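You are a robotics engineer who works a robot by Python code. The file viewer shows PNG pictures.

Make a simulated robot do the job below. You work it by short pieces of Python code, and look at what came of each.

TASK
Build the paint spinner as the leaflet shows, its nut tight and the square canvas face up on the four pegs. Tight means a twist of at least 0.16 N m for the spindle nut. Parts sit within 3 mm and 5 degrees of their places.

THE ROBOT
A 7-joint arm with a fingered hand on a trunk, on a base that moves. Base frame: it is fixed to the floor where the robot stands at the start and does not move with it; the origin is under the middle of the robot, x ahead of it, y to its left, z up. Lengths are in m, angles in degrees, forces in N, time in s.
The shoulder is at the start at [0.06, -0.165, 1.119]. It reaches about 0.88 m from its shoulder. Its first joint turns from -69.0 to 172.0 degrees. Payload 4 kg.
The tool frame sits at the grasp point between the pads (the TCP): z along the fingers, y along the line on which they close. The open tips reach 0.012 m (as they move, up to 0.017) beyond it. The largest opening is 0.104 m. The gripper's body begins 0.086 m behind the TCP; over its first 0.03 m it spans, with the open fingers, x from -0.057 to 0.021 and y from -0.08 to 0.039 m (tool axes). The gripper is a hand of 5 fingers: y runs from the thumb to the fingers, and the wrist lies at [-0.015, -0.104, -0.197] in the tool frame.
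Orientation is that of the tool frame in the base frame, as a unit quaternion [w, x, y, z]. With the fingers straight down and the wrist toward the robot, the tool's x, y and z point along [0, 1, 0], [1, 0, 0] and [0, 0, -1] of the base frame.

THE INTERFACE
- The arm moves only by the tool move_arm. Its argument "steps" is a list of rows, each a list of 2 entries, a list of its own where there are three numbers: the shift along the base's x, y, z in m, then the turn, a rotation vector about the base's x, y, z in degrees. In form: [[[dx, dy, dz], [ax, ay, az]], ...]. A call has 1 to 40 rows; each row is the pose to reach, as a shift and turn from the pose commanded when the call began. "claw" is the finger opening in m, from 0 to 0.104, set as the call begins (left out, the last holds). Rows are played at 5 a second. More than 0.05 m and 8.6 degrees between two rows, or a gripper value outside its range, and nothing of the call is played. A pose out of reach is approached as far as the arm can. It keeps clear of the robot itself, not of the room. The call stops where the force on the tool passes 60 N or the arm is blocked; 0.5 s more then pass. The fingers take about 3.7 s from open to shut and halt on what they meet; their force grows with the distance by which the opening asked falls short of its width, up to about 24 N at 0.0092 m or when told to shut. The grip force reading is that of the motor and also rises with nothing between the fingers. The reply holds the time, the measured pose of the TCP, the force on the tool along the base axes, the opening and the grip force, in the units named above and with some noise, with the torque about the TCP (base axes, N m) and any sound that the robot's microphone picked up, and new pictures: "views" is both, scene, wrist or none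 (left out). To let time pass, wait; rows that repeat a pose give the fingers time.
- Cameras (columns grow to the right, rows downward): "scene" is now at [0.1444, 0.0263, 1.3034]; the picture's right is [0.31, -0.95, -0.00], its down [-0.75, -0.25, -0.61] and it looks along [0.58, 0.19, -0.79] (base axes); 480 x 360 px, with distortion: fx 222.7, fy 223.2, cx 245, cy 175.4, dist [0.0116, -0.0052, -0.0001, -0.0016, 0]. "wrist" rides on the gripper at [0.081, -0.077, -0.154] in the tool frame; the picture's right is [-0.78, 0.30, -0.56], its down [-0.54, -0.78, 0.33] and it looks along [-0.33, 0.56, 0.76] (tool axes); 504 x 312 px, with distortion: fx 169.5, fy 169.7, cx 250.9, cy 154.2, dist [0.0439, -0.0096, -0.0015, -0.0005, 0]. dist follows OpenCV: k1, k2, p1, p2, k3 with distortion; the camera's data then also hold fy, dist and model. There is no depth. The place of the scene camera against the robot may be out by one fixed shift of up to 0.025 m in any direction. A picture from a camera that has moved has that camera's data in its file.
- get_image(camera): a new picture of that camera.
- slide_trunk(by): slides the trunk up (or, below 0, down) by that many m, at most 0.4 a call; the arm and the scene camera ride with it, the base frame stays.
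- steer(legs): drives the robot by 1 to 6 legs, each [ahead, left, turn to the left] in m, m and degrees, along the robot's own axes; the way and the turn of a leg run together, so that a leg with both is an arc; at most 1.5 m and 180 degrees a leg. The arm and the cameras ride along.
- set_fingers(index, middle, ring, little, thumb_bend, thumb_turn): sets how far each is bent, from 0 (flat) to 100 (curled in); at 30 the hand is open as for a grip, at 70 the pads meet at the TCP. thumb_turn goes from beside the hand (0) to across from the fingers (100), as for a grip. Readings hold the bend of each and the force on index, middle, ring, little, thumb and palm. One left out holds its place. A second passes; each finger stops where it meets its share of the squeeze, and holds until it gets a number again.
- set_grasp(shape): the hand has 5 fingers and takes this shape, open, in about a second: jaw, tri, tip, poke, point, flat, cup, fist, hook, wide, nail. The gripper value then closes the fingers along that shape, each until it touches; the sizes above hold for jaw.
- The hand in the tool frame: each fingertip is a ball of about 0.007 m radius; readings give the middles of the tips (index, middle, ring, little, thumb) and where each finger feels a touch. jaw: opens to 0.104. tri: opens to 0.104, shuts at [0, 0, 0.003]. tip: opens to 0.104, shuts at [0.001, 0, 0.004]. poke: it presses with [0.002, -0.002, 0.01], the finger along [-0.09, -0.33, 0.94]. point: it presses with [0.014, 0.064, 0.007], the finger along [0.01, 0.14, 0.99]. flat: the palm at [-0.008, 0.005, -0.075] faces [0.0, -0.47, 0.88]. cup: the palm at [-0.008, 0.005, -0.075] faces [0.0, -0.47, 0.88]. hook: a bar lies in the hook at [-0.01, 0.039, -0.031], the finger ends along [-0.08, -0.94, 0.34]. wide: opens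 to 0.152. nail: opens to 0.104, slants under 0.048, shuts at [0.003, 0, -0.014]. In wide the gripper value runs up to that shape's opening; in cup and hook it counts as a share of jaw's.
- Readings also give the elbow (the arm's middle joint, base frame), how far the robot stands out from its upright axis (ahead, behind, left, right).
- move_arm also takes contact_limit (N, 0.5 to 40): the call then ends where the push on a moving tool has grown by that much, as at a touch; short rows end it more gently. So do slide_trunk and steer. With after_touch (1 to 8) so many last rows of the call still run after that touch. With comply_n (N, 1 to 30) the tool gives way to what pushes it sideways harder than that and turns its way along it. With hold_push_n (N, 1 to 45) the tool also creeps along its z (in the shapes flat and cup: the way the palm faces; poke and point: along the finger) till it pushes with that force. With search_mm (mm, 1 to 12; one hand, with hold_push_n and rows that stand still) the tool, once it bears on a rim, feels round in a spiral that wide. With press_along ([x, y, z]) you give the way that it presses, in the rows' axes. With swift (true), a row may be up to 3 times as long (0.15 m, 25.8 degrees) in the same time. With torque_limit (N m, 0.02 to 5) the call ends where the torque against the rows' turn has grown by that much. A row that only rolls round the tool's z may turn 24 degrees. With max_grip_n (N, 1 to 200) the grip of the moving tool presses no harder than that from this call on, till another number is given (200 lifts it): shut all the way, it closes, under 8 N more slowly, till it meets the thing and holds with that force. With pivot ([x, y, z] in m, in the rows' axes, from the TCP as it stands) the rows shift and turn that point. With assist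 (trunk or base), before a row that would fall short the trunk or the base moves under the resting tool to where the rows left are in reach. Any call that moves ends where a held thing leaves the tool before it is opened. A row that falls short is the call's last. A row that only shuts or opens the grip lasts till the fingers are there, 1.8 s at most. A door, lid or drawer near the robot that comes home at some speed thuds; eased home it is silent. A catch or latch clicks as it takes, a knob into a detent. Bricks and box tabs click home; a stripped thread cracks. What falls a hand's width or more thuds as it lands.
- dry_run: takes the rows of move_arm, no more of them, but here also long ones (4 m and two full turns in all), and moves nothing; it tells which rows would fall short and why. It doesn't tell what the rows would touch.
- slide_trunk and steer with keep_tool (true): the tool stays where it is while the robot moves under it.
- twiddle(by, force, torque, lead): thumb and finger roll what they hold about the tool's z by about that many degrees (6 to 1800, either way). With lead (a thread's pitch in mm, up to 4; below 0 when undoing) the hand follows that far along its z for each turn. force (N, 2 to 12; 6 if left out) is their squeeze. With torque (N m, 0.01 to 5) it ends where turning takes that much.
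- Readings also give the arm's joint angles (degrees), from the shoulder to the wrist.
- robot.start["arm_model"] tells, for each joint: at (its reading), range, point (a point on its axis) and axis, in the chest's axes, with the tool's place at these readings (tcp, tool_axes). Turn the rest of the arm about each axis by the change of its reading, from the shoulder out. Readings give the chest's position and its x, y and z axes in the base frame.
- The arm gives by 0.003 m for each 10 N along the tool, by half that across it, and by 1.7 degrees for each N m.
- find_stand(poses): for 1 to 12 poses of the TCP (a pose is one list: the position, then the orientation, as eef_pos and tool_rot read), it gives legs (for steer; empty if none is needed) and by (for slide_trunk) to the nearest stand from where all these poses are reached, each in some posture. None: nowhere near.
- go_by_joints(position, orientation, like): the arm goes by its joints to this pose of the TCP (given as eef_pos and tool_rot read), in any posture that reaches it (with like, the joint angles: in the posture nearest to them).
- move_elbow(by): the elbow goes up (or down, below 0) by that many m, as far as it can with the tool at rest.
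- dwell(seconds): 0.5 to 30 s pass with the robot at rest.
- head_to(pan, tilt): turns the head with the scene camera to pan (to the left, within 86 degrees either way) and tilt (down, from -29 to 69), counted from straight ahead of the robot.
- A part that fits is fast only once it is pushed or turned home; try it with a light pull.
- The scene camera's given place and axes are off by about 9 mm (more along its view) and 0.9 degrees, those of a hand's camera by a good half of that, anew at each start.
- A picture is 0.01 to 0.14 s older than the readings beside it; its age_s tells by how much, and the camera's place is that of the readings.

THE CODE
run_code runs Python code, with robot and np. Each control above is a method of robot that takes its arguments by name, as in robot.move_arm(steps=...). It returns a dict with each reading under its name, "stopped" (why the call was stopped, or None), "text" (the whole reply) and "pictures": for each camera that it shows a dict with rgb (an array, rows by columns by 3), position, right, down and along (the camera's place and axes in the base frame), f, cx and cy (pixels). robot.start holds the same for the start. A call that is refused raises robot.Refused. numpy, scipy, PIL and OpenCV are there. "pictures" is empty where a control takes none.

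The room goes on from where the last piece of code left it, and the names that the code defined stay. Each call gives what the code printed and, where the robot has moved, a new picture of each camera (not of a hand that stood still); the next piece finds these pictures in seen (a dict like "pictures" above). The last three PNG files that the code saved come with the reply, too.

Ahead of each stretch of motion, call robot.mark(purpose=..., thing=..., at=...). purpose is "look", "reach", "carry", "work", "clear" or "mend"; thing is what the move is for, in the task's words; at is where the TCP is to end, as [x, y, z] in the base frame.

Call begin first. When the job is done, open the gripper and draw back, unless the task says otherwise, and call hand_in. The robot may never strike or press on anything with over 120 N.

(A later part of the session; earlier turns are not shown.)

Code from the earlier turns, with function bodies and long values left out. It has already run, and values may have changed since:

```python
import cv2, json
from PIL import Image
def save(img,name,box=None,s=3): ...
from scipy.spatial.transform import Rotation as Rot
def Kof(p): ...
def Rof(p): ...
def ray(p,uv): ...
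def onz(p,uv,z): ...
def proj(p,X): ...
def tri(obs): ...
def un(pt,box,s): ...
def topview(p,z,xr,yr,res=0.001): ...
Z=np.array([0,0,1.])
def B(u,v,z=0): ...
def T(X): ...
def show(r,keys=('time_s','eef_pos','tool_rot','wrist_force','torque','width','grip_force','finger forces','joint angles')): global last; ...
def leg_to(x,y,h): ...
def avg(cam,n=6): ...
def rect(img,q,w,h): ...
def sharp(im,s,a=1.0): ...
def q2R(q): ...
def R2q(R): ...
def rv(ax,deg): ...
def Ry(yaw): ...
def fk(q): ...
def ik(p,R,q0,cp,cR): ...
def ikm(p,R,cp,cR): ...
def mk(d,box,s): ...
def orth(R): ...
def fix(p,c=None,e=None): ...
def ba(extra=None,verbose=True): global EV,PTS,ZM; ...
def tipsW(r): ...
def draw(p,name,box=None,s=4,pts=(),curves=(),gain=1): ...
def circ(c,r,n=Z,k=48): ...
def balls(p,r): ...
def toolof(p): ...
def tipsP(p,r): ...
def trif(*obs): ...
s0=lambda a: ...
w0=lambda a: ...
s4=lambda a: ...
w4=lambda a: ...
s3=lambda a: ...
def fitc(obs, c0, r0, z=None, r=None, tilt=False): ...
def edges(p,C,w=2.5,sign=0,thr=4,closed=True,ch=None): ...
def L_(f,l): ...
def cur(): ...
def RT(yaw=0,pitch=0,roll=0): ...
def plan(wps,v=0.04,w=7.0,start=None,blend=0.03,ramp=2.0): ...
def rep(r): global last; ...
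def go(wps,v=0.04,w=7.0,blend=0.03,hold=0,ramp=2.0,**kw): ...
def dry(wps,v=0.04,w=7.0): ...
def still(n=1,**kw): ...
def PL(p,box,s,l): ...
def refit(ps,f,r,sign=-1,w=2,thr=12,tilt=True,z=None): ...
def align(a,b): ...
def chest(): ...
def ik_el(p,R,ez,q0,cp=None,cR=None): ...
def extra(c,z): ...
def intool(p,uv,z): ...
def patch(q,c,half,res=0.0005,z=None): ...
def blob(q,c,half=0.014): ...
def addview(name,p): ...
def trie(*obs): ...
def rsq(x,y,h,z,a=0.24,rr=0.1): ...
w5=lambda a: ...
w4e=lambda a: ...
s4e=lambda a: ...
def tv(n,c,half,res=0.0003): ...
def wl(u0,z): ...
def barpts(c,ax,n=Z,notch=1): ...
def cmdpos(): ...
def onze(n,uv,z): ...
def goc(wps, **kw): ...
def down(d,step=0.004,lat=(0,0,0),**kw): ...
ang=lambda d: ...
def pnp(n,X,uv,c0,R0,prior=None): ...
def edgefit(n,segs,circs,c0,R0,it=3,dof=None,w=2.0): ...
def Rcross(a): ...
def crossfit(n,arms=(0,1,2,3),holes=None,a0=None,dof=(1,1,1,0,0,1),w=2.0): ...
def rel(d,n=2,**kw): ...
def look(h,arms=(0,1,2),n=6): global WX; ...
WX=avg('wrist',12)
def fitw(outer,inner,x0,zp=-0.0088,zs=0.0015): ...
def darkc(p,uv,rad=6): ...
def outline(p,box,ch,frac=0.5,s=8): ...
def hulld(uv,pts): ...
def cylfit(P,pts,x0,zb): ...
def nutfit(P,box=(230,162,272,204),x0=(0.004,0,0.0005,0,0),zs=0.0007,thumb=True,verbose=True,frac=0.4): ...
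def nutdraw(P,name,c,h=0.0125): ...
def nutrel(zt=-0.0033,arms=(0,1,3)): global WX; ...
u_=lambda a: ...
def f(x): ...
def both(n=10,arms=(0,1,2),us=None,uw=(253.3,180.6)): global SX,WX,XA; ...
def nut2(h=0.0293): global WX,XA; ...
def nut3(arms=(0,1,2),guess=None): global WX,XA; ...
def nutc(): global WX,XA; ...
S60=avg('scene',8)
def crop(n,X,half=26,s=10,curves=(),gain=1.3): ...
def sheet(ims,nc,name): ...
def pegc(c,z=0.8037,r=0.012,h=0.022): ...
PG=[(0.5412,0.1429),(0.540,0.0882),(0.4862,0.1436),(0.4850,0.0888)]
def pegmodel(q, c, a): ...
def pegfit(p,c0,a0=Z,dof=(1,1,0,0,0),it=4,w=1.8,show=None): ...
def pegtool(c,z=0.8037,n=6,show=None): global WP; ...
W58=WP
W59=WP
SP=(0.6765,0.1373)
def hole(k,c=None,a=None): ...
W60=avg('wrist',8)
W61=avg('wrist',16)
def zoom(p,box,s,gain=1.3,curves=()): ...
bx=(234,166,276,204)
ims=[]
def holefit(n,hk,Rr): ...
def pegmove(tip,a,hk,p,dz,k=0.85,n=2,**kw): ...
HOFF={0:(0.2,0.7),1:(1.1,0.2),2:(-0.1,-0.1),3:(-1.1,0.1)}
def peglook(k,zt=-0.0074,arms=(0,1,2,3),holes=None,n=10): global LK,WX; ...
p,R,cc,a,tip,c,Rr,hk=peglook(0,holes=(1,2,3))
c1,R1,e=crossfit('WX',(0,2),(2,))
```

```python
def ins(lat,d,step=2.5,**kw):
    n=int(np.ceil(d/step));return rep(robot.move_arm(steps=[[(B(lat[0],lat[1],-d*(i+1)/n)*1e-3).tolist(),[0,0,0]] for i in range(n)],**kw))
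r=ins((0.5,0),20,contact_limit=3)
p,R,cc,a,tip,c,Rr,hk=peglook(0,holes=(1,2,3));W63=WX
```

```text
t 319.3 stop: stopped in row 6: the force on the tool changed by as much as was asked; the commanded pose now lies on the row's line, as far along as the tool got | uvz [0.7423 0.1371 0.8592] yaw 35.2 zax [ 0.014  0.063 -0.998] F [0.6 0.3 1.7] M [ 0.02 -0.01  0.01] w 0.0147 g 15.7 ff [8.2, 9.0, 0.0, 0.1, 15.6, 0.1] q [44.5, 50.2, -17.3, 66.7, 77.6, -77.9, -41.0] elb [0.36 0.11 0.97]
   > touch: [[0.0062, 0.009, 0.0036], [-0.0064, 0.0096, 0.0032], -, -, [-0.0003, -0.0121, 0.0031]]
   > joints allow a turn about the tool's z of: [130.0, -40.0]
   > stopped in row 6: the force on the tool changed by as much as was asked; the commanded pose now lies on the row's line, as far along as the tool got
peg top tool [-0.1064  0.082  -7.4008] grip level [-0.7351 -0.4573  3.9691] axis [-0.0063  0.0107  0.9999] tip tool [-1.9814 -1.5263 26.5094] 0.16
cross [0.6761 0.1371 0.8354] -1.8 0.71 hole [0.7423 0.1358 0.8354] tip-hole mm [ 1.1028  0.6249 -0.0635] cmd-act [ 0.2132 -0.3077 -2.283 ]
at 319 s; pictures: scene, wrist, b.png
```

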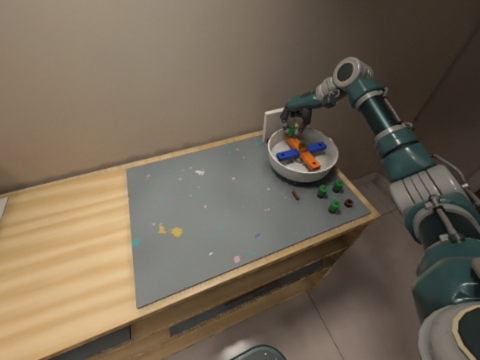

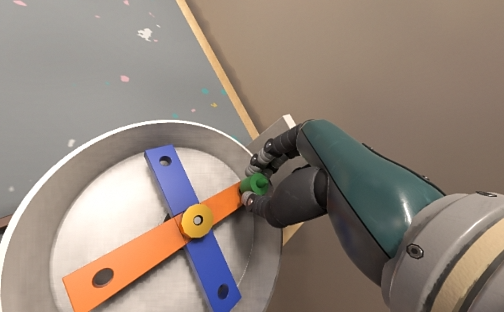

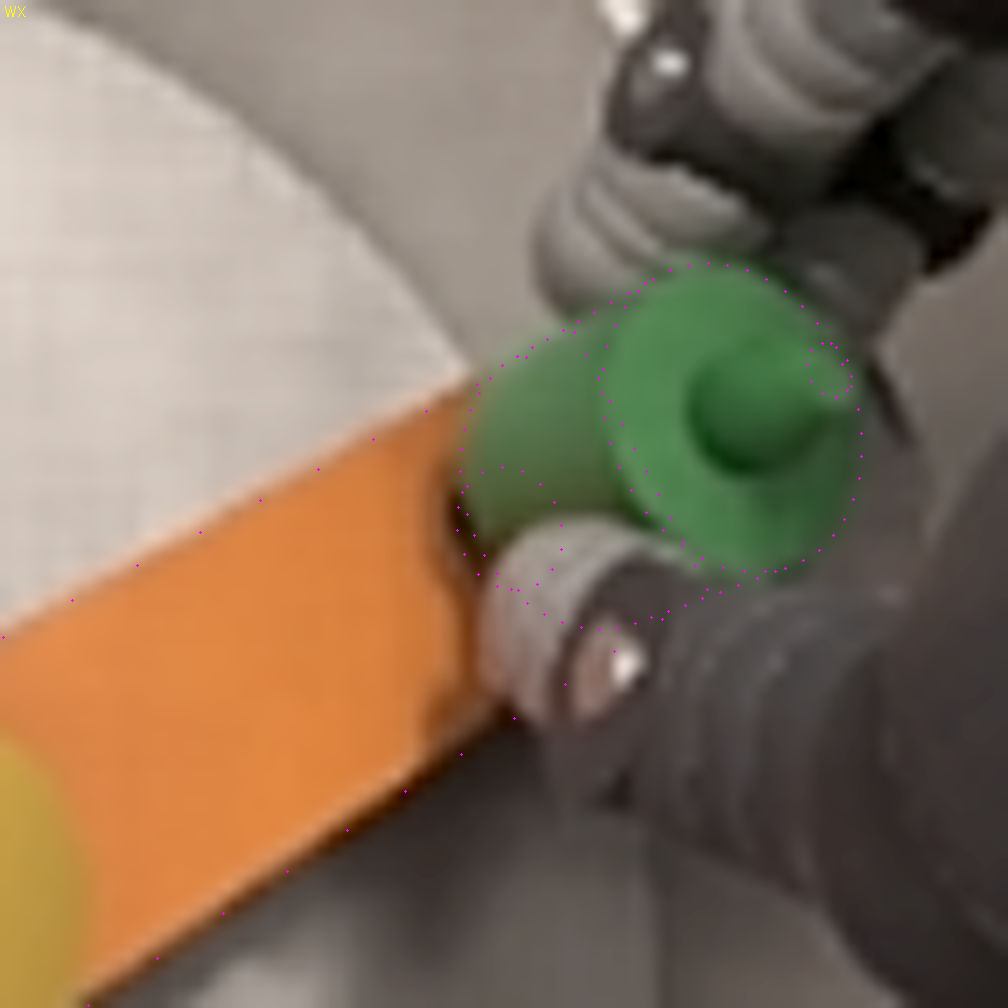

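```python
robot.mark(purpose='work',thing='first peg',at=(hole(0)+Z*0.014).tolist())
r=rep(robot.move_arm(steps=[[(B(-1.3,-0.5,0)*1e-3*f).tolist(),[0,0,0]] for f in (0.35,0.7,1,1)],hold_push_n=2.5,press_along=[0,0,-1]))
p,R,cc,a,tip,c,Rr,hk=peglook(0,holes=(1,2,3));W64=WX
```

```text
t 320.3 stop: None | uvz [0.741  0.1363 0.8579] yaw 35.2 zax [ 0.011  0.062 -0.998] F [ 0.4 -0.5 -0.7] M [-0.01 -0.   -0.02] w 0.0146 g 16.0 ff [7.5, 8.7, 0.0, 0.1, 14.9, 0.0] q [44.0, 50.4, -17.1, 67.2, 77.7, -77.8, -40.9] elb [0.36 0.11 0.97]
   > touch: [[0.0058, 0.0094, 0.0036], [-0.0073, 0.0094, 0.0027], -, -, [0.0005, -0.0125, 0.002]]
   > joints allow a turn about the tool's z of: [130.0, -50.0]
peg top tool [-0.4393 -0.1902 -7.4281] grip level [-0.5913 -0.3336  3.97  ] axis [-0.0105 -0.0445  0.999 ] tip tool [-0.8925 -0.618  26.5662] 0.19
cross [0.6767 0.1375 0.8336] -1.6 0.61 hole [0.7429 0.1364 0.8336] tip-hole mm [-1.2754  1.0138 -1.8602] cmd-act [ 0.7966 -0.1889  0.5096]
at 320 s; pictures: scene, wrist, b.png
```

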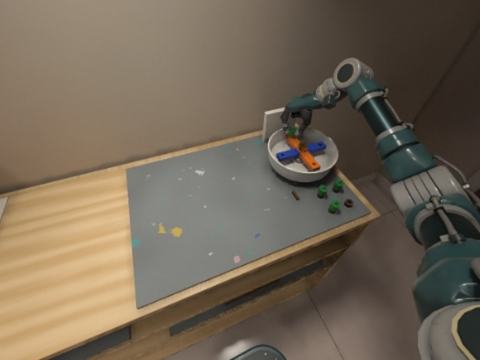

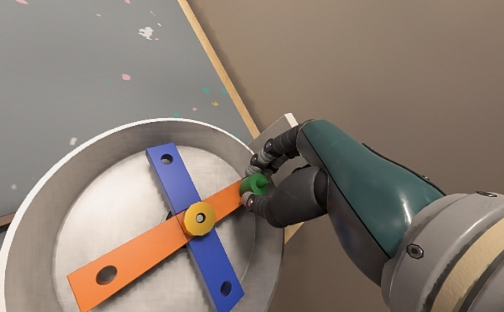

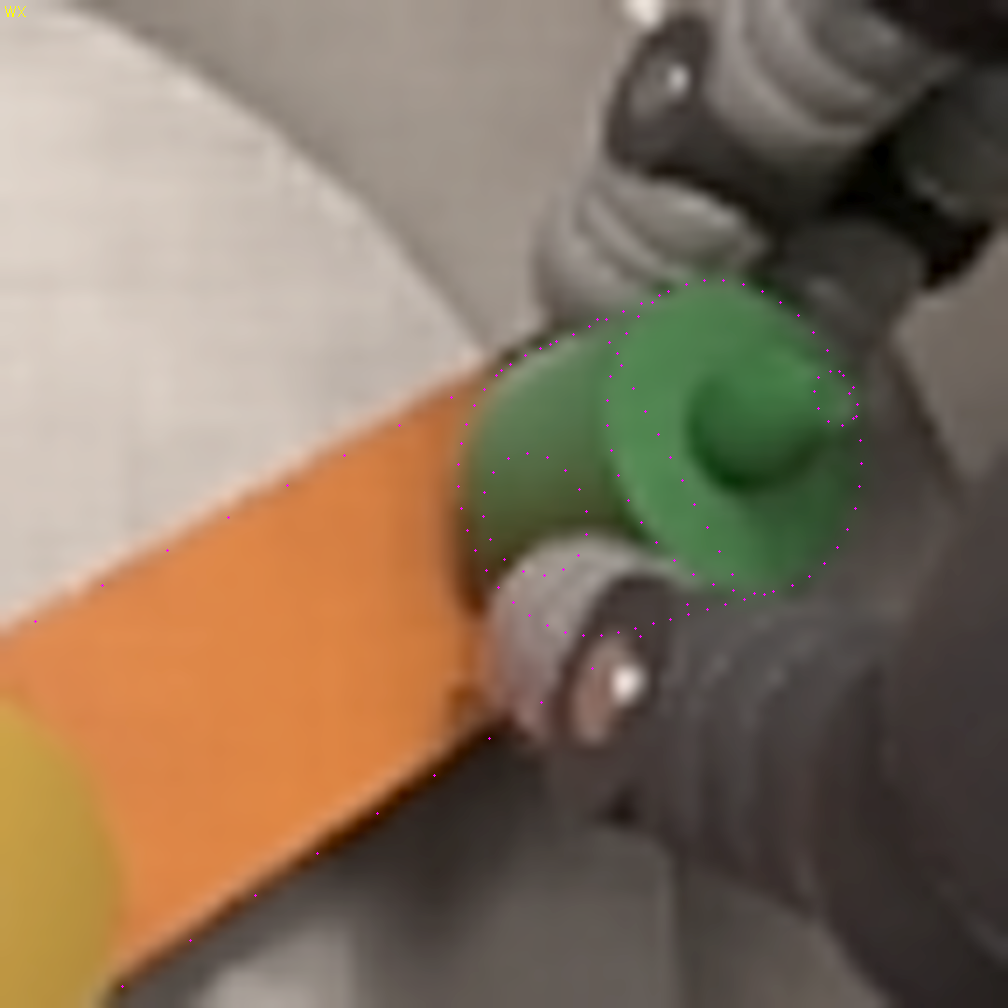

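```python
r=ins((0.5,-0.1),14,contact_limit=8)
p,R,cc,a,tip,c,Rr,hk=peglook(0,holes=(1,2,3));W65=WX
```

```text
t 321.9 stop: None | uvz [0.7411 0.136  0.8483] yaw 35.2 zax [ 0.016  0.062 -0.998] F [ 0.9 -1.1  4.8] M [-0.05  0.05 -0.01] w 0.0148 g 15.8 ff [7.8, 9.8, 0.0, 0.0, 15.7, 0.1] q [42.8, 50.0, -16.9, 66.8, 77.7, -76.6, -41.8] elb [0.35 0.11 0.97]
   > touch: [[0.0062, 0.0084, 0.0043], [-0.0072, 0.0098, 0.003], -, -, [-0.0004, -0.0131, 0.0037]]
   > joints allow a turn about the tool's z of: [180.0, -40.0]
peg top tool [-0.5815  0.1971 -7.415 ] grip level [-0.754  -0.2103  3.9764] axis [ 0.0053 -0.0292  0.9996] tip tool [-1.0959 -1.018  26.5594] 0.13
cross [0.6755 0.1369 0.8332] -1.6 0.75 hole [0.7417 0.1358 0.8332] tip-hole mm [ -1.1809   0.9736 -12.2405] cmd-act [ 2.4377  0.0619 -2.8436]
at 322 s; pictures: scene, wrist, b.png
```

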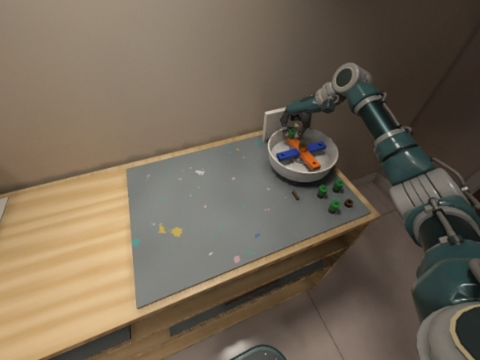

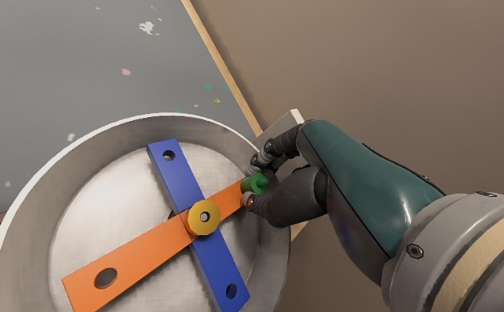

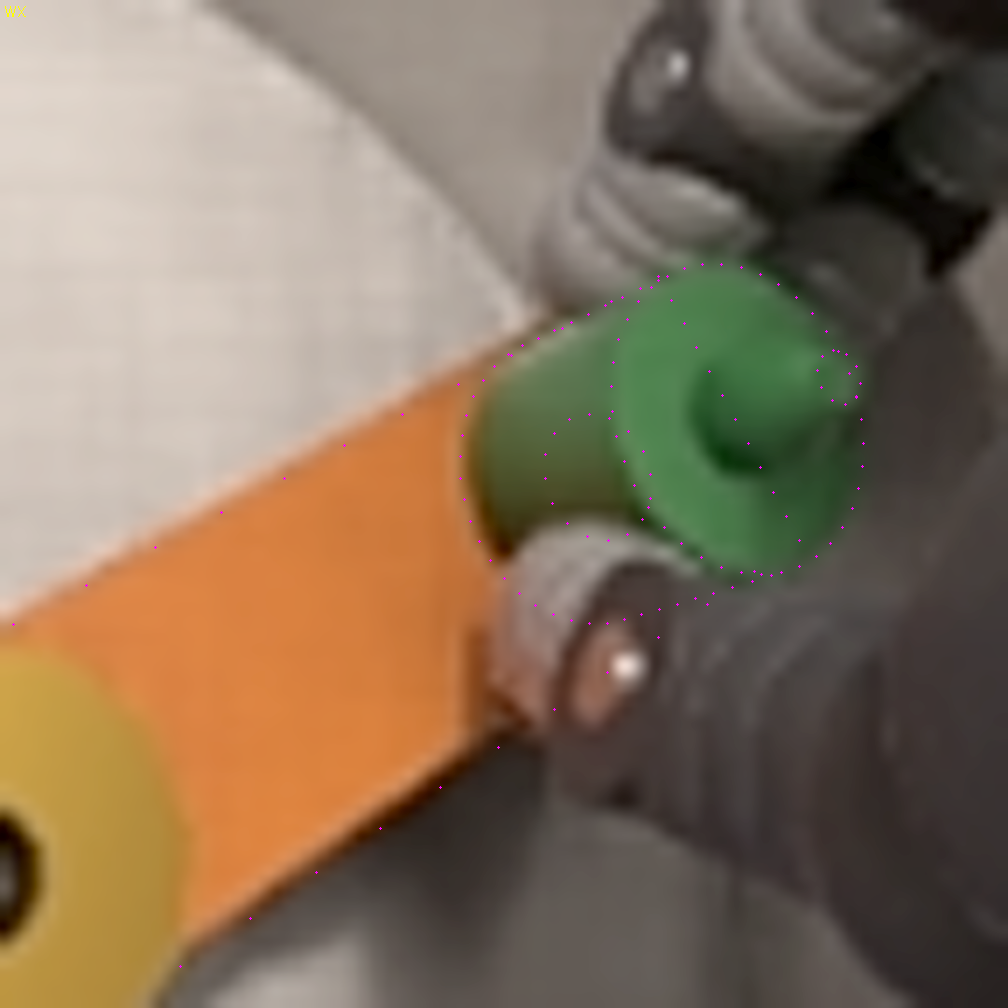

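```python
r=ins((0,0),4,step=1.4,contact_limit=7)
p,R,cc,a,tip,c,Rr,hk=peglook(0,holes=(1,2,3));W66=WX
```

```text
t 323.0 stop: None | uvz [0.7416 0.1361 0.8455] yaw 35.2 zax [ 0.014  0.065 -0.998] F [-0.5 -0.8  9.3] M [-0.08  0.06  0.01] w 0.0152 g 16.3 ff [8.2, 10.2, 0.1, 0.0, 17.5, 0.1] q [43.2, 49.7, -17.1, 65.9, 77.7, -76.7, -42.2] elb [0.36 0.11 0.97]
   > touch: [[0.0063, 0.0092, 0.0039], [-0.007, 0.0093, 0.0028], -, -, [-0.0002, -0.0119, 0.0027]]
   > joints allow a turn about the tool's z of: [180.0, -40.0]
peg top tool [ 0.0316  0.1944 -7.3895] grip level [-1.0994  0.6823  3.9438] axis [-0.1028 -0.0087  0.9947] tip tool [-3.3414  1.6496 26.4115] 0.17
cross [0.6758 0.1366 0.8332] -1.6 0.74 hole [0.7419 0.1355 0.8332] tip-hole mm [  2.7402   0.6271 -14.1537] cmd-act [ 1.47    0.3124 -4.749 ]
at 323 s; pictures: scene, wrist, b.png
```

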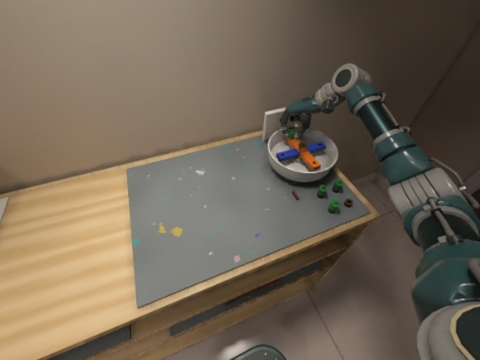

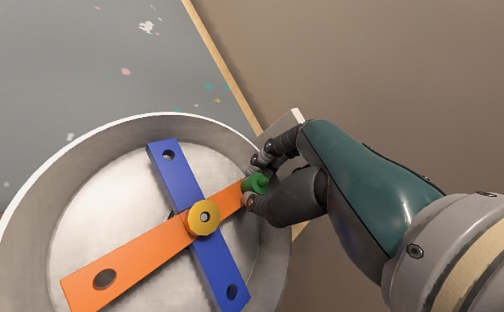

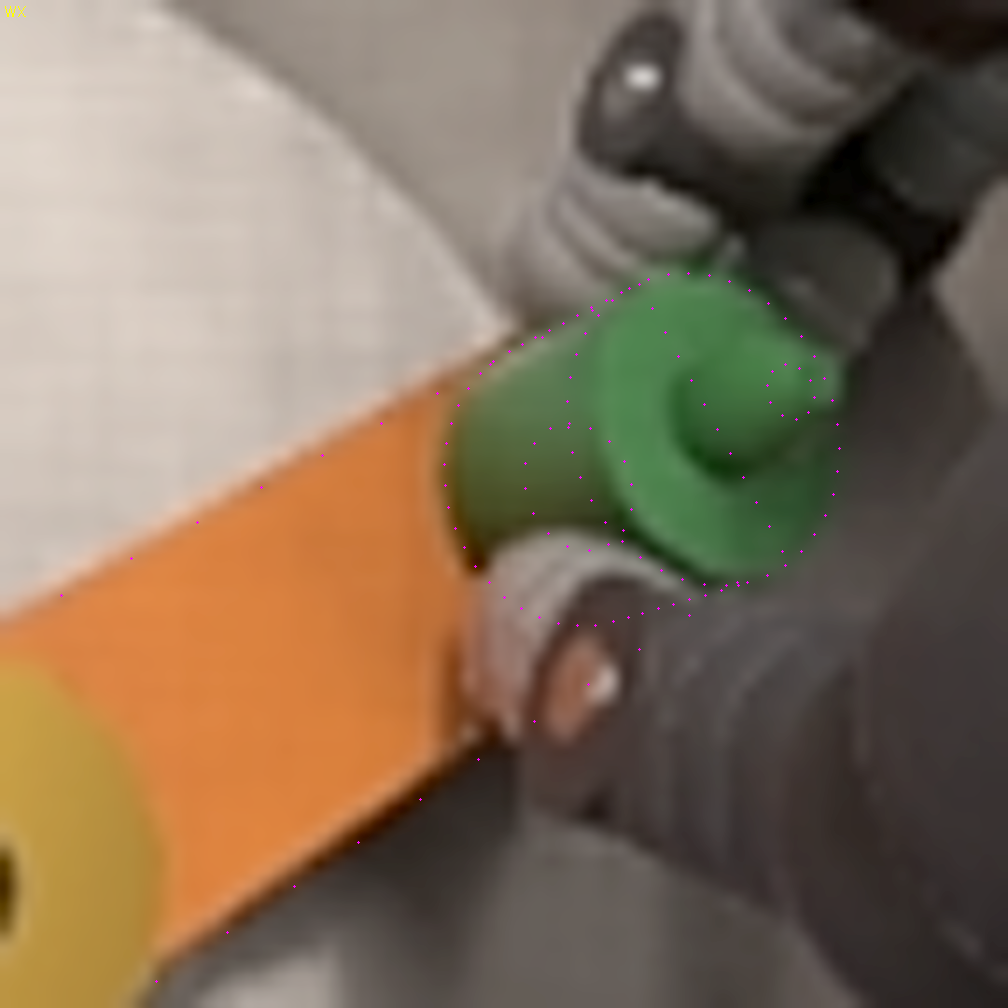

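```python
def seat(n,k,arms=(0,1,2,3),holes=(),show=None):
    c,Rr,e2=crossfit(n,arms,holes);hk=c+Rr@rv(Z,90*k)@[.066,0,0]+B(*HOFF[k],0)*1e-3
    cc,a,e=pegfit(globals()[n],hk+Z*0.022,dof=(0,0,1,0,0),show=show);c2,a,e3=pegfit(globals()[n],hk+Z*0.022,dof=(1,1,0,0,0));print(n,'shoulder above bar mm',round((cc-hk)[2]*1e3,2),round(e,2),'| or lateral',T(c2-hk)*1e3,round(e3,2))
for n in ('W65','W66'): seat(n,0,holes=(1,2,3))
r=rep(robot.move_arm(steps=[[[0,0,z],[0,0,0]] for z in (0.004,0.0075,0.010,0.010)]))
W67=avg('wrist',10);seat('W67',0,holes=(1,2,3),show='a.png')
```

```text
W65 shoulder above bar mm 20.67 0.2 | or lateral [-1.0327  0.1505 22.    ] 0.17
W66 shoulder above bar mm 19.84 0.51 | or lateral [-2.0814  0.5805 22.    ] 0.43
t 324.1 stop: None | uvz [0.7427 0.1358 0.8509] yaw 35.2 zax [ 0.006  0.066 -0.998] F [-1.6  0.3 -0.8] M [0.   0.03 0.02] w 0.0148 g 15.7 ff [7.7, 8.4, 0.0, 0.1, 15.7, 0.1] q [43.7, 49.8, -17.2, 66.2, 77.6, -77.5, -41.6] elb [0.35 0.12 0.97]
   > touch: [[0.0061, 0.0094, 0.0042], [-0.0067, 0.0099, 0.0032], -, -, [-0.0004, -0.0117, 0.0031]]
   > joints allow a turn about the tool's z of: [130.0, -40.0]
W67 shoulder above bar mm 23.39 0.3 | or lateral [ 1.1495 -0.1078 22.    ] 0.2
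at 324 s; pictures: scene, wrist, a.png
```

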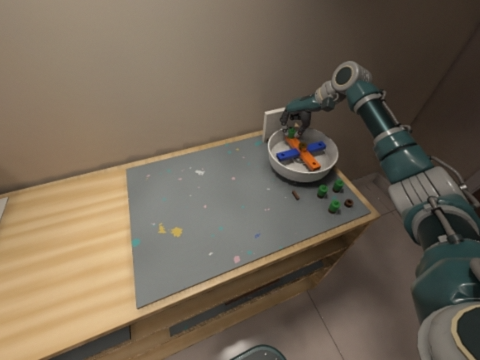

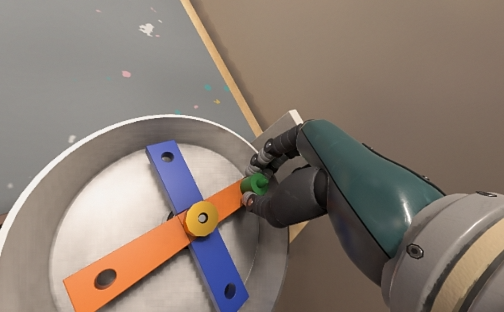

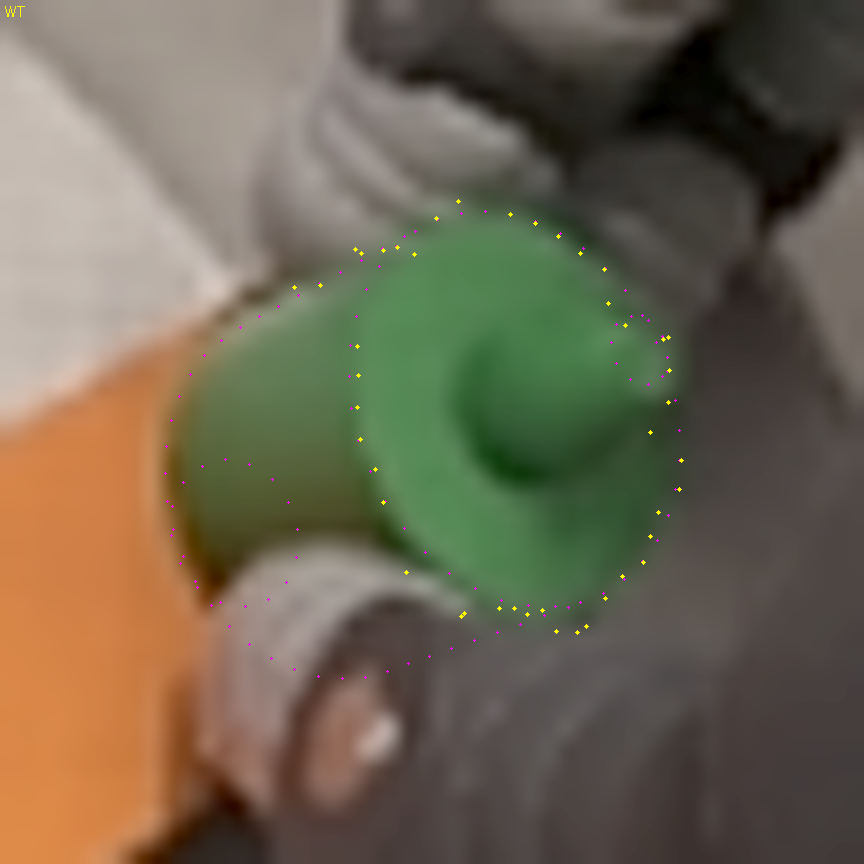

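```python
for n in ('W62','W63','W64','W65','W66','W67'):
    P_=globals()[n];p,R=toolof(P_)
    c1,R1,e=crossfit(n,(0,2),(2,),dof=(1,1,1,1,1,1));c,Rr,e2=crossfit(n,(1,3))
    cc,a,e3=pegfit(P_,p+R@[0,0,-0.0074]);
    print(n,'orange rel tcp',T(c1-p)*1e3,'x axis',T(R1[:,0]),round(e,2),'blue',T(c-p)*1e3,'peg in tool',R.T@(cc-p)*1e3)
sheet([zoom(globals()[n],(200,160,280,225),9) for n in ('W64','W65','W66','W67')],2,'a.png')
r=rep(robot.dwell(seconds=0.5))
```

```text
W62 orange rel tcp [-65.1296   0.6371 -32.8322] x axis [ 0.9997 -0.0247  0.003 ] 0.34 blue [-65.1531   0.4627 -34.8343] peg in tool [-0.1348  0.0308 -7.4045]
W63 orange rel tcp [-66.337    0.1235 -26.3198] x axis [ 0.9986 -0.0249 -0.0471] 0.42 blue [-66.6526  -0.0396 -26.5876] peg in tool [-0.1728  0.0418 -7.4055]
W64 orange rel tcp [-64.4944   1.1474 -22.7331] x axis [ 0.9997 -0.0141  0.0222] 0.39 blue [-64.4391   0.8765 -24.7591] peg in tool [-0.0912 -0.1005 -7.4087]
W65 orange rel tcp [-64.1242   0.7823 -14.5558] x axis [ 0.9983 -0.0165 -0.0567] 0.49 blue [-64.4614   0.6534 -14.717 ] peg in tool [-0.5557  0.3958 -7.4043]
W66 orange rel tcp [-64.6223   0.7105 -12.5552] x axis [ 0.9979 -0.0137 -0.0635] 0.45 blue [-65.055    0.8084 -12.6424] peg in tool [-0.6476  1.4305 -7.3641]
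W67 orange rel tcp [-64.925    0.4978 -17.1715] x axis [ 0.9995 -0.006  -0.0299] 0.45 blue [-65.1048   0.3694 -16.592 ] peg in tool [-0.4774  0.2515 -7.4134]
t 324.6 stop: None | uvz [0.7427 0.1357 0.8511] yaw 35.2 zax [ 0.006  0.066 -0.998] F [-1.8  0.6 -1. ] M [-0.01  0.01  0.03] w 0.0148 g 16.5 ff [7.6, 8.4, 0.0, 0.1, 15.8, 0.1] q [43.7, 49.8, -17.2, 66.2, 77.6, -77.4, -41.6] elb [0.35 0.12 0.97]
   > mean force: [-2.04, 0.64, -0.24]
   > touch: [[0.0055, 0.0092, 0.0042], [-0.007, 0.0103, 0.0022], -, -, [-0.0003, -0.0122, 0.0029]]
at 325 s; pictures: scene, wrist, a.png
```

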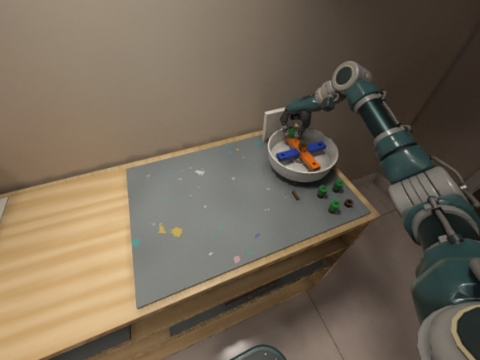

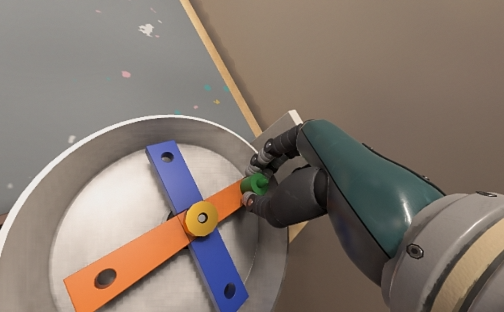

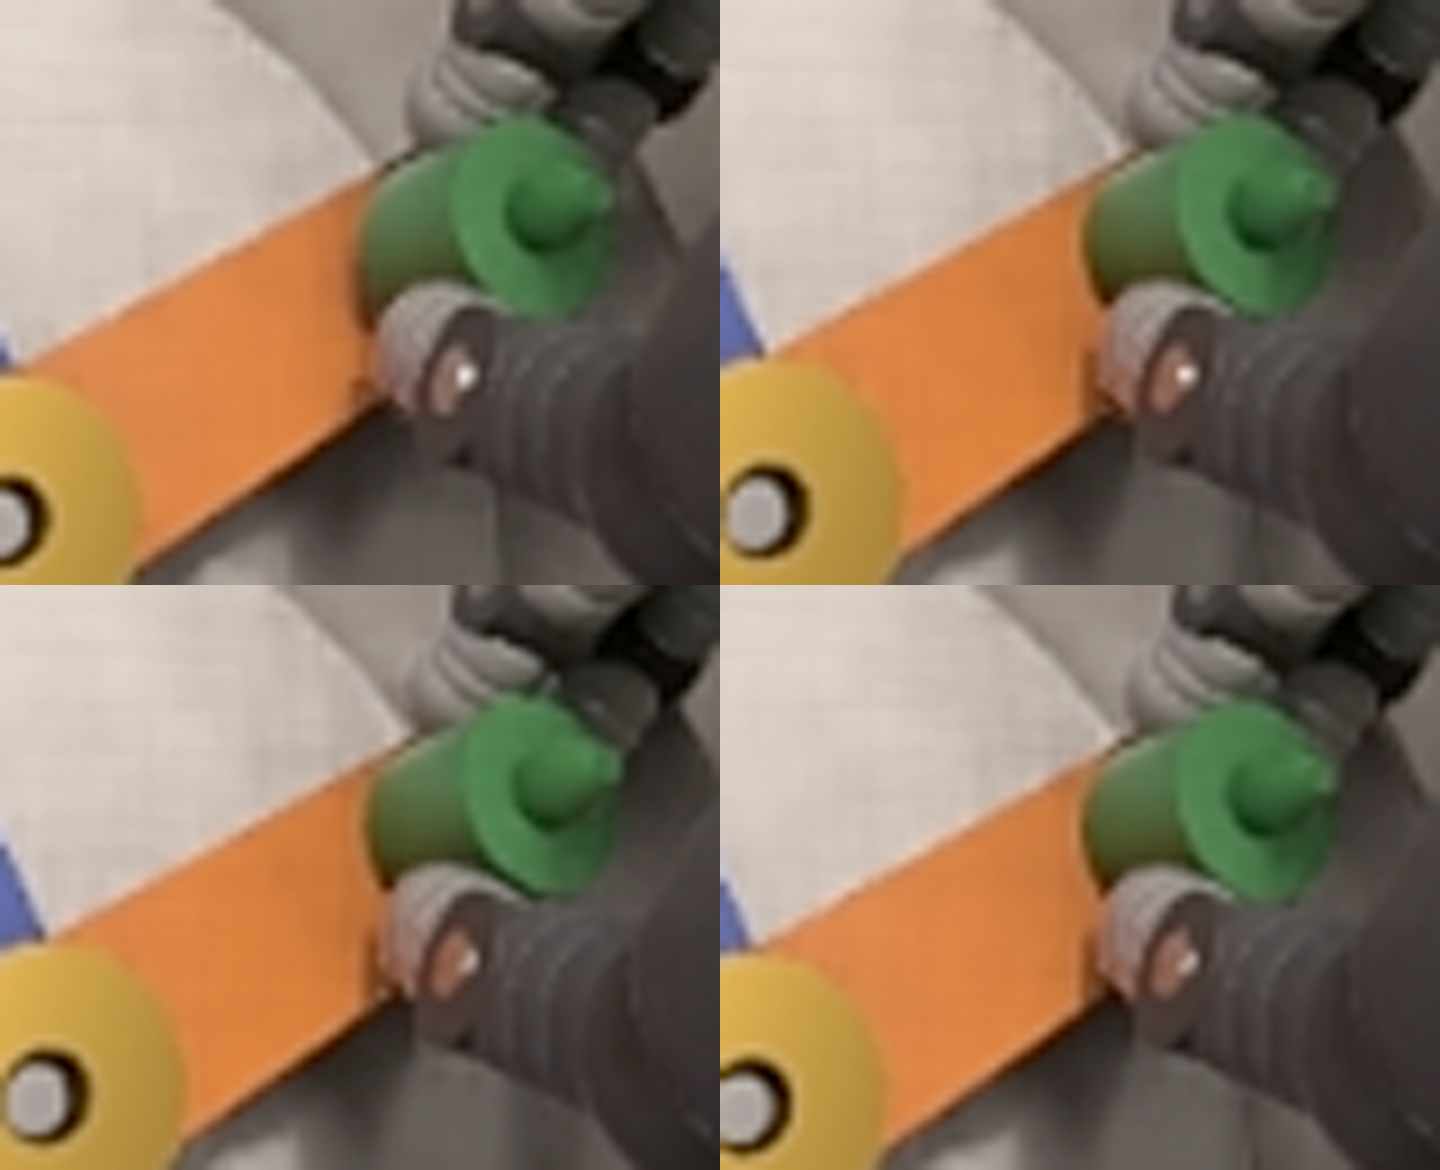

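```python
S67=avg('scene',16)
sheet([zoom(S60,(262,110,342,185),9),zoom(S67,(262,110,342,185),9)],2,'a.png')
ims=[]
for n in ('W61','W62','W63','W64','W65','W66','W67'):
    P_=globals()[n];p,R=toolof(P_)
    c,Rr,e2=crossfit(n,(1,3));c3,R3,e3=crossfit(n,(2,),(2,));
    f=refit([P_],((*SP,0.8445),0.1055,(0,0,1)),0.1055)
    print(n,'near hole rel blue centre',T(c3-R3[:,0]*0.066-c)*1e3,round(e3,2),'rim rel',(np.array(f[0])-T(c))*1e3,np.round(f[2],3))
    if n in ('W62','W66','W67'): ims.append(patch(fix(P_),c,0.09,0.00035)[0])
sheet(ims,3,'b.png')
```

```text
W61 near hole rel blue centre [-66.3277   1.5283  -1.2799] 0.2 rim rel [-1.4069  2.4877  9.1202] [-0.023  0.022  0.999]
W62 near hole rel blue centre [-66.1241   1.7924   0.5515] 0.18 rim rel [-0.9885  1.3357  9.7406] [-0.004 -0.001  1.   ]
W63 near hole rel blue centre [-65.7469   1.8127   3.0129] 0.32 rim rel [1.6137 6.0866 8.0669] [0.    0.062 0.998]
W64 near hole rel blue centre [-66.0642   1.1926   0.1253] 0.21 rim rel [ 0.9315  1.4489 12.1764] [0.025 0.026 0.999]
W65 near hole rel blue centre [-65.6963   1.1886   3.4789] 0.33 rim rel [-3.0534  4.0017  5.3773] [-0.063  0.005  0.998]
W66 near hole rel blue centre [-65.6958   0.7763   3.4667] 0.37 rim rel [ 1.9597 -1.7209 14.743 ] [0.059 0.008 0.998]
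W67 near hole rel blue centre [-65.8284   0.5147   1.4471] 0.25 rim rel [-1.8304 -0.9497  8.508 ] [-0.007 -0.047  0.999]
at 325 s; pictures: a.png, b.png
```

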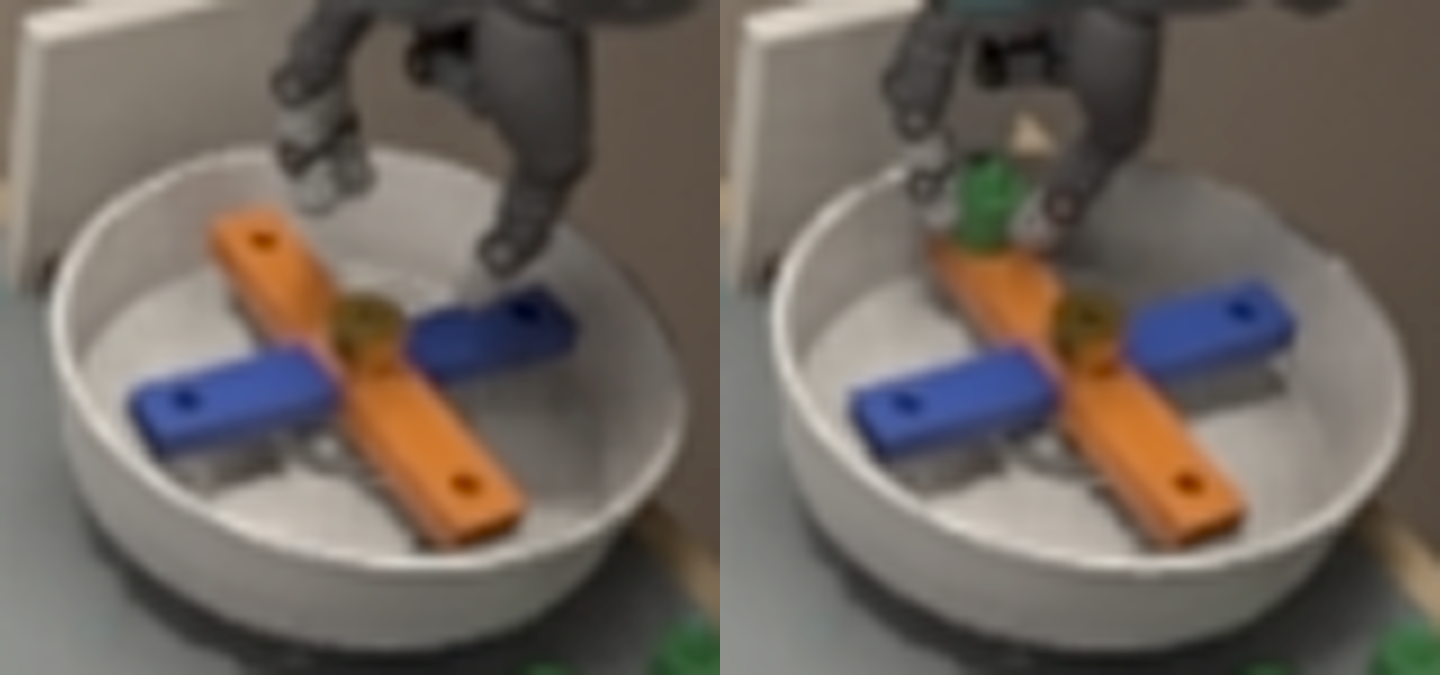

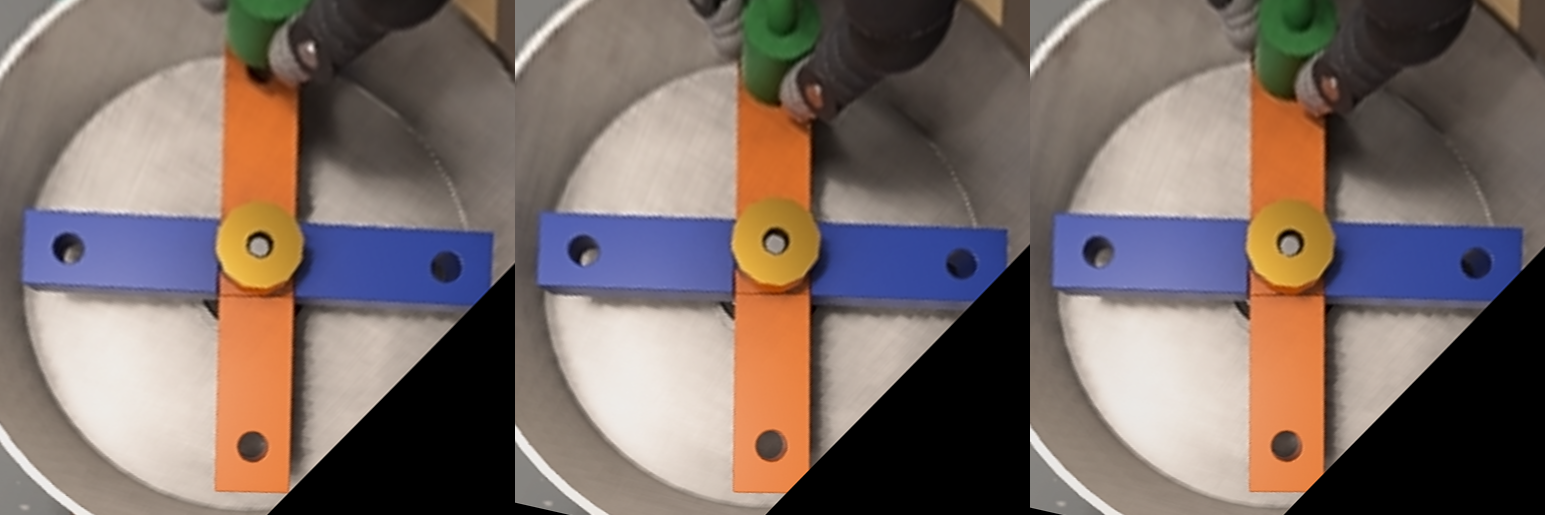

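```python
W67=avg('wrist',24);ims=[]
for n,dz in (('W65',-0.0033),('W67',-0.0012)):
    P_=globals()[n];c,Rr,e2=crossfit(n,(1,3));c3,R3,e3=crossfit(n,(2,),(2,));hk=c+R3[:,0]*0.066+Z*dz
    ims.append(zoom(P_,(226,164,276,208),15,curves=[circ(hk,0.012,k=40),circ(hk+Z*0.022,0.012,k=40),circ(hk+Z*0.034,0.002,k=10)]))
p,R=toolof(W58);cc,a,e=pegfit(W58,B(*PG[3],0.8037))
ims.append(zoom(W58,(226,164,276,208),15,curves=[circ(cc,0.012,k=40),circ(cc-Z*0.022,0.012,k=40),circ(cc+Z*0.012,0.002,k=10),circ(cc-Z*0.0354,0.011,k=40)]))
ims.append(zoom(W60,(200,172,250,216),15,curves=[circ(B(0.4853,0.0912,0.7817),0.011,k=40),circ(B(0.4853,0.0912,0.7817),0.0053,k=20),circ(B(0.4853,0.0912,0.7683),0.011,k=40)]))
sheet(ims,2,'a.png')
```

```text
at 325 s; pictures: a.png
```

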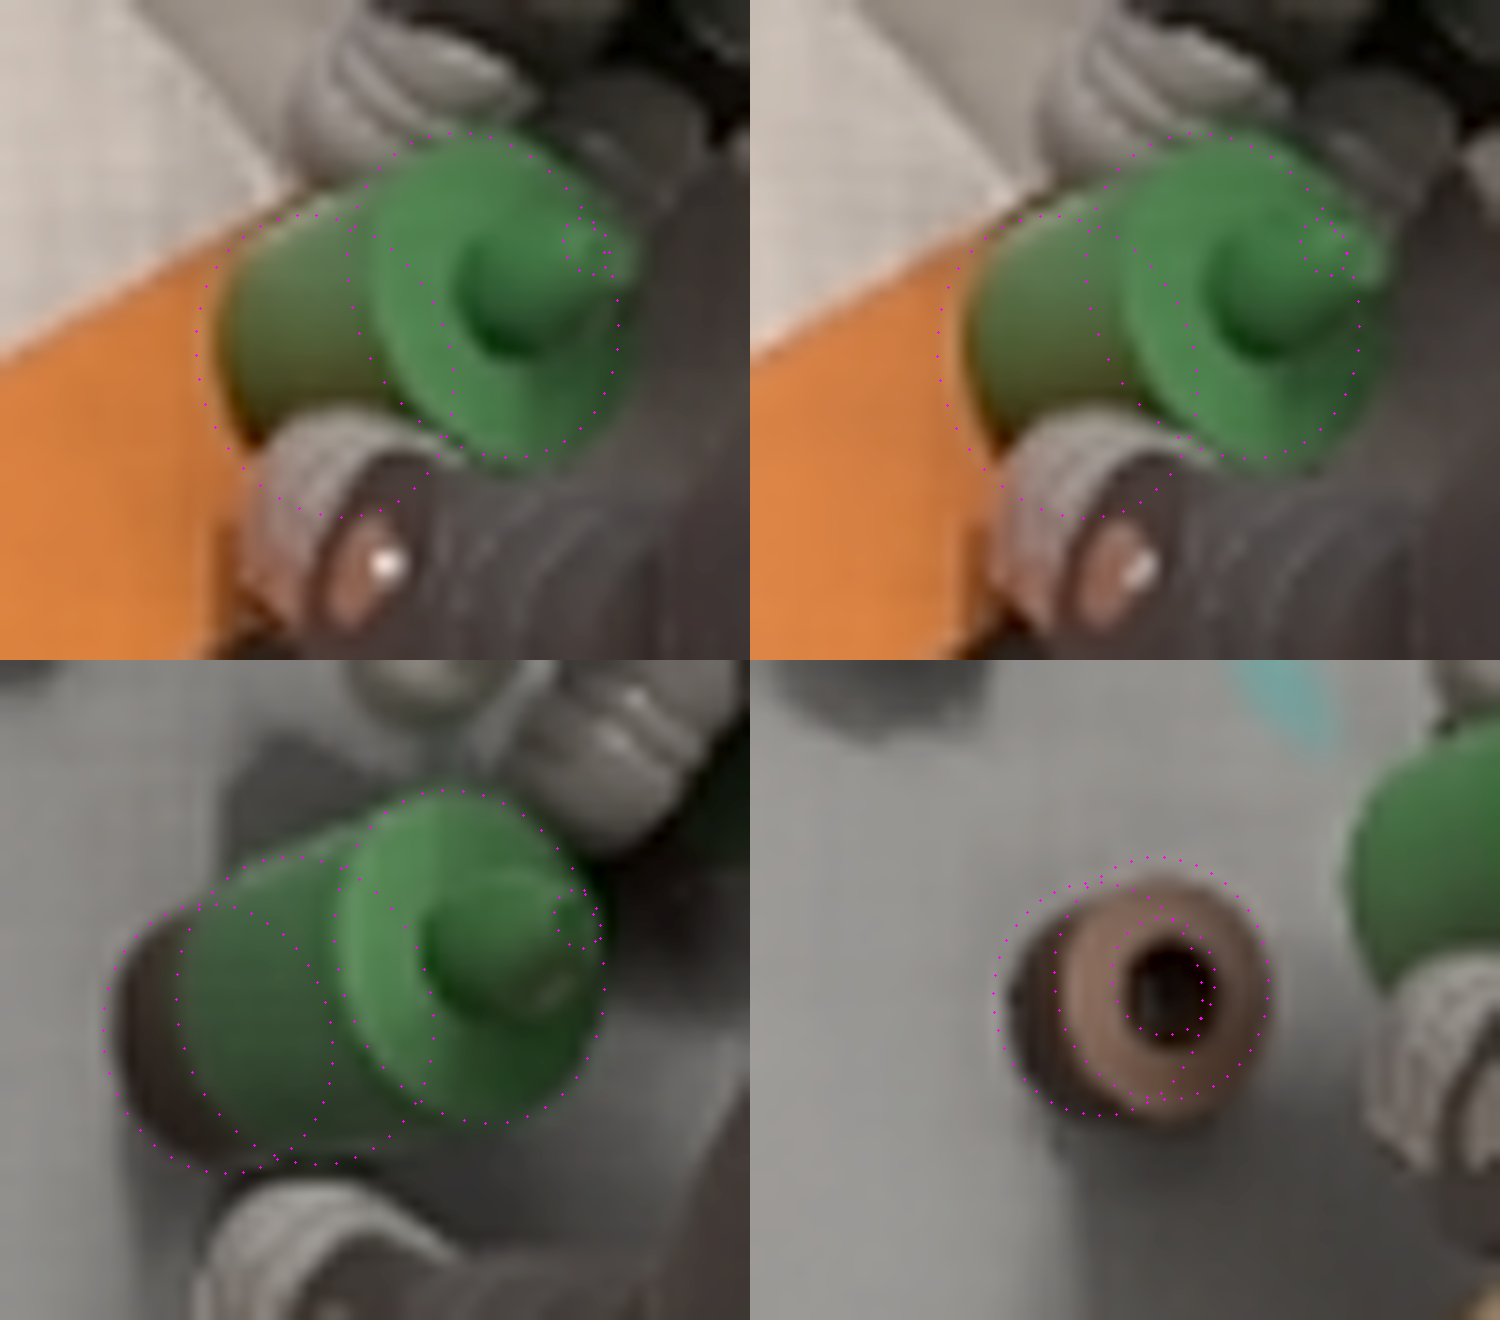

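```python
robot.mark(purpose='clear',thing='first peg',at=(hole(0)+Z*0.06).tolist())
r=rel((-1.0,0.3,-1.0),1,claw=0.033)
W68=avg('wrist',16)
n='W68';P_=W68;p,R=toolof(P_)
c,Rr,e2=crossfit(n,(1,3));c3,R3,e3=crossfit(n,(2,),(2,));print('near hole',T(c3-R3[:,0]*0.066-c)*1e3,'centre rel tcp',T(c-p)*1e3)
c1,R1,e=crossfit(n,(0,2),(2,),dof=(1,1,1,1,1,1));print(T(R1[:,0]))
hk=c+R3[:,0]*0.066
cc,a,e=pegfit(P_,hk+Z*0.022,dof=(0,0,1,0,0));print((cc-hk)*1e3,e)
Image.fromarray(zoom(P_,(222,160,280,212),18,curves=[circ(hk,0.012,k=40),circ(hk+Z*0.022,0.012,k=40),circ(hk+Z*0.034,0.002,k=10)])).save('a.png')
```

```text
t 325.2 stop: None | uvz [0.7422 0.1355 0.8504] yaw 35.0 zax [ 0.009  0.067 -0.998] F [-0.1  0.7  0.2] M [ 0.02  0.01 -0.02] w 0.0169 g 0.1 ff [0.8, 0.8, 0.0, 0.1, 0.8, 0.0] q [43.4, 49.9, -17.0, 66.4, 77.7, -77.3, -41.6] elb [0.35 0.11 0.97]
   > touch: [[0.0042, 0.01, 0.0047], [-0.0056, 0.0101, 0.0036], -, -, [-0.0002, -0.0114, 0.0027]]
   > joints allow a turn about the tool's z of: [130.0, -40.0]
near hole [-65.9303   0.7616   0.4814] centre rel tcp [-64.6523   0.0813 -16.4297]
[ 0.9996 -0.0096 -0.0277]
[ 0.      0.     22.3141] 0.20000148953083954
at 326 s; pictures: scene, wrist, a.png
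```

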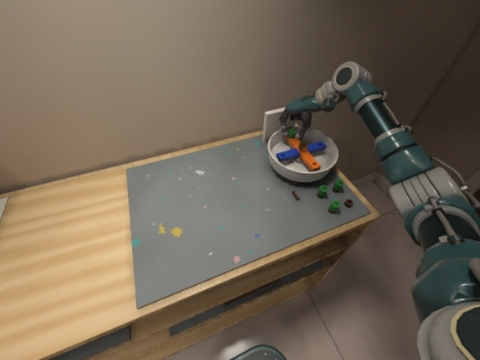

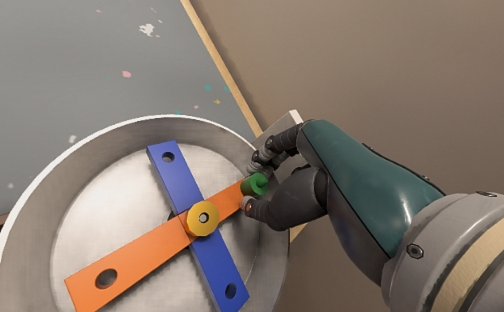

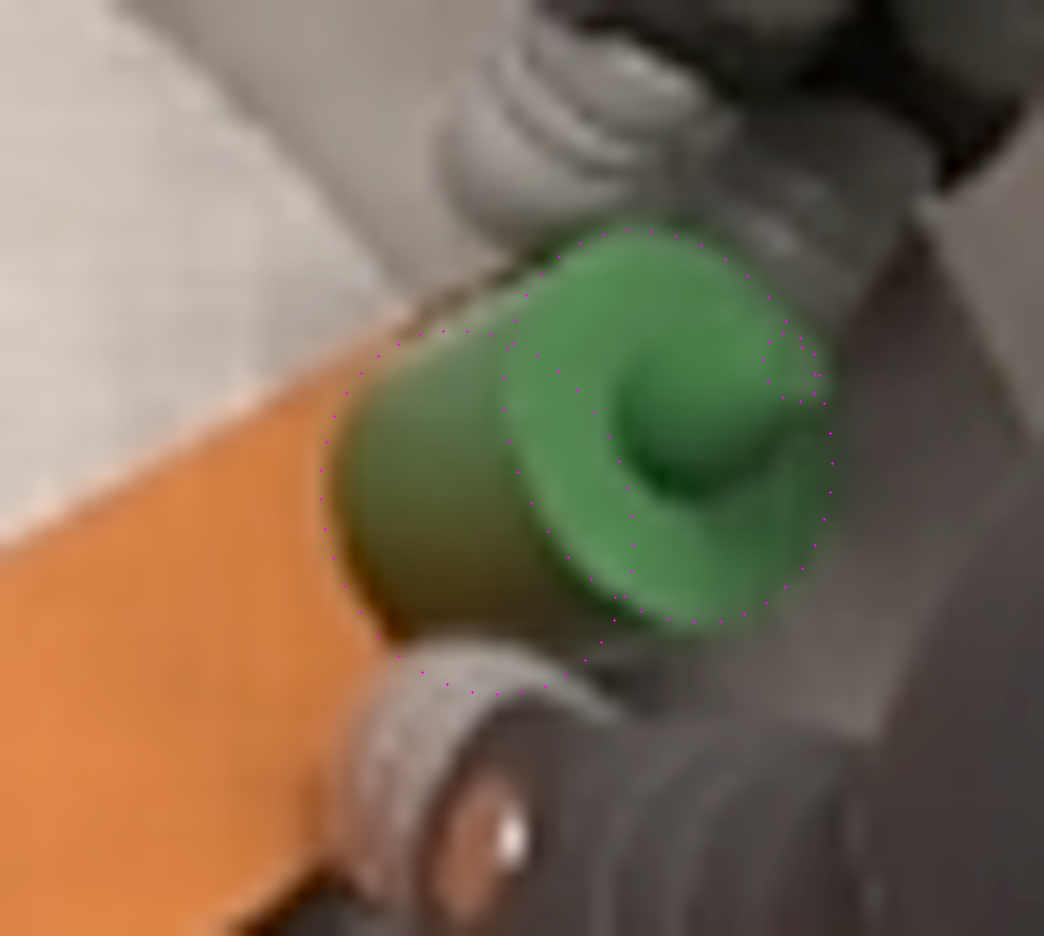

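```python
PG=[(0.5412,0.1445),(0.540,0.0898),(0.4864,0.1457),(0.4853,0.0912)]
c=PG[2];p0=T(cmdpos())
robot.mark(purpose='reach',thing='second peg',at=B(*c,0.798).tolist())
r=goc([(B(p0[0],p0[1],0.905),None),(B(c[0]+0.004,c[1],0.89),Ry(32)),(B(*c,0.822),Ry(32))],claw=0.035,blend=0.025)
h=pegtool(c,show='a.png');W69=WP
Image.fromarray(crop('W69',hole(0)+Z*0.01,half=22,s=20,curves=[circ(hole(0),0.012,k=20),circ(hole(0)+Z*0.022,0.012,k=20)])).save('b.png')
```

```text
t 328.9 stop: None | uvz [0.4856 0.1448 0.8229] yaw 32.3 zax [ 0.001  0.004 -1.   ] F [ 0.7 -0.1  0.5] M [-0.01 -0.02 -0.02] w 0.0334 g 0.0 ff [0.1, 0.0, 0.1, 0.0, 0.1, 0.0] q [-25.8, 47.4, 40.0, 117.6, 78.2, -80.2, -32.8] elb [0.11 0.11 0.92]
   > joints allow a turn about the tool's z of: [100.0, -170.0]
peg [0.4856 0.1446 0.8037] tool mm [-0.0832  1.4917 19.0602] uv mm [  1.262    0.7859 -19.0608] 0.17 tcp [0.4843 0.1438 0.8228]
at 329 s; pictures: scene, wrist, a.png, b.png
```

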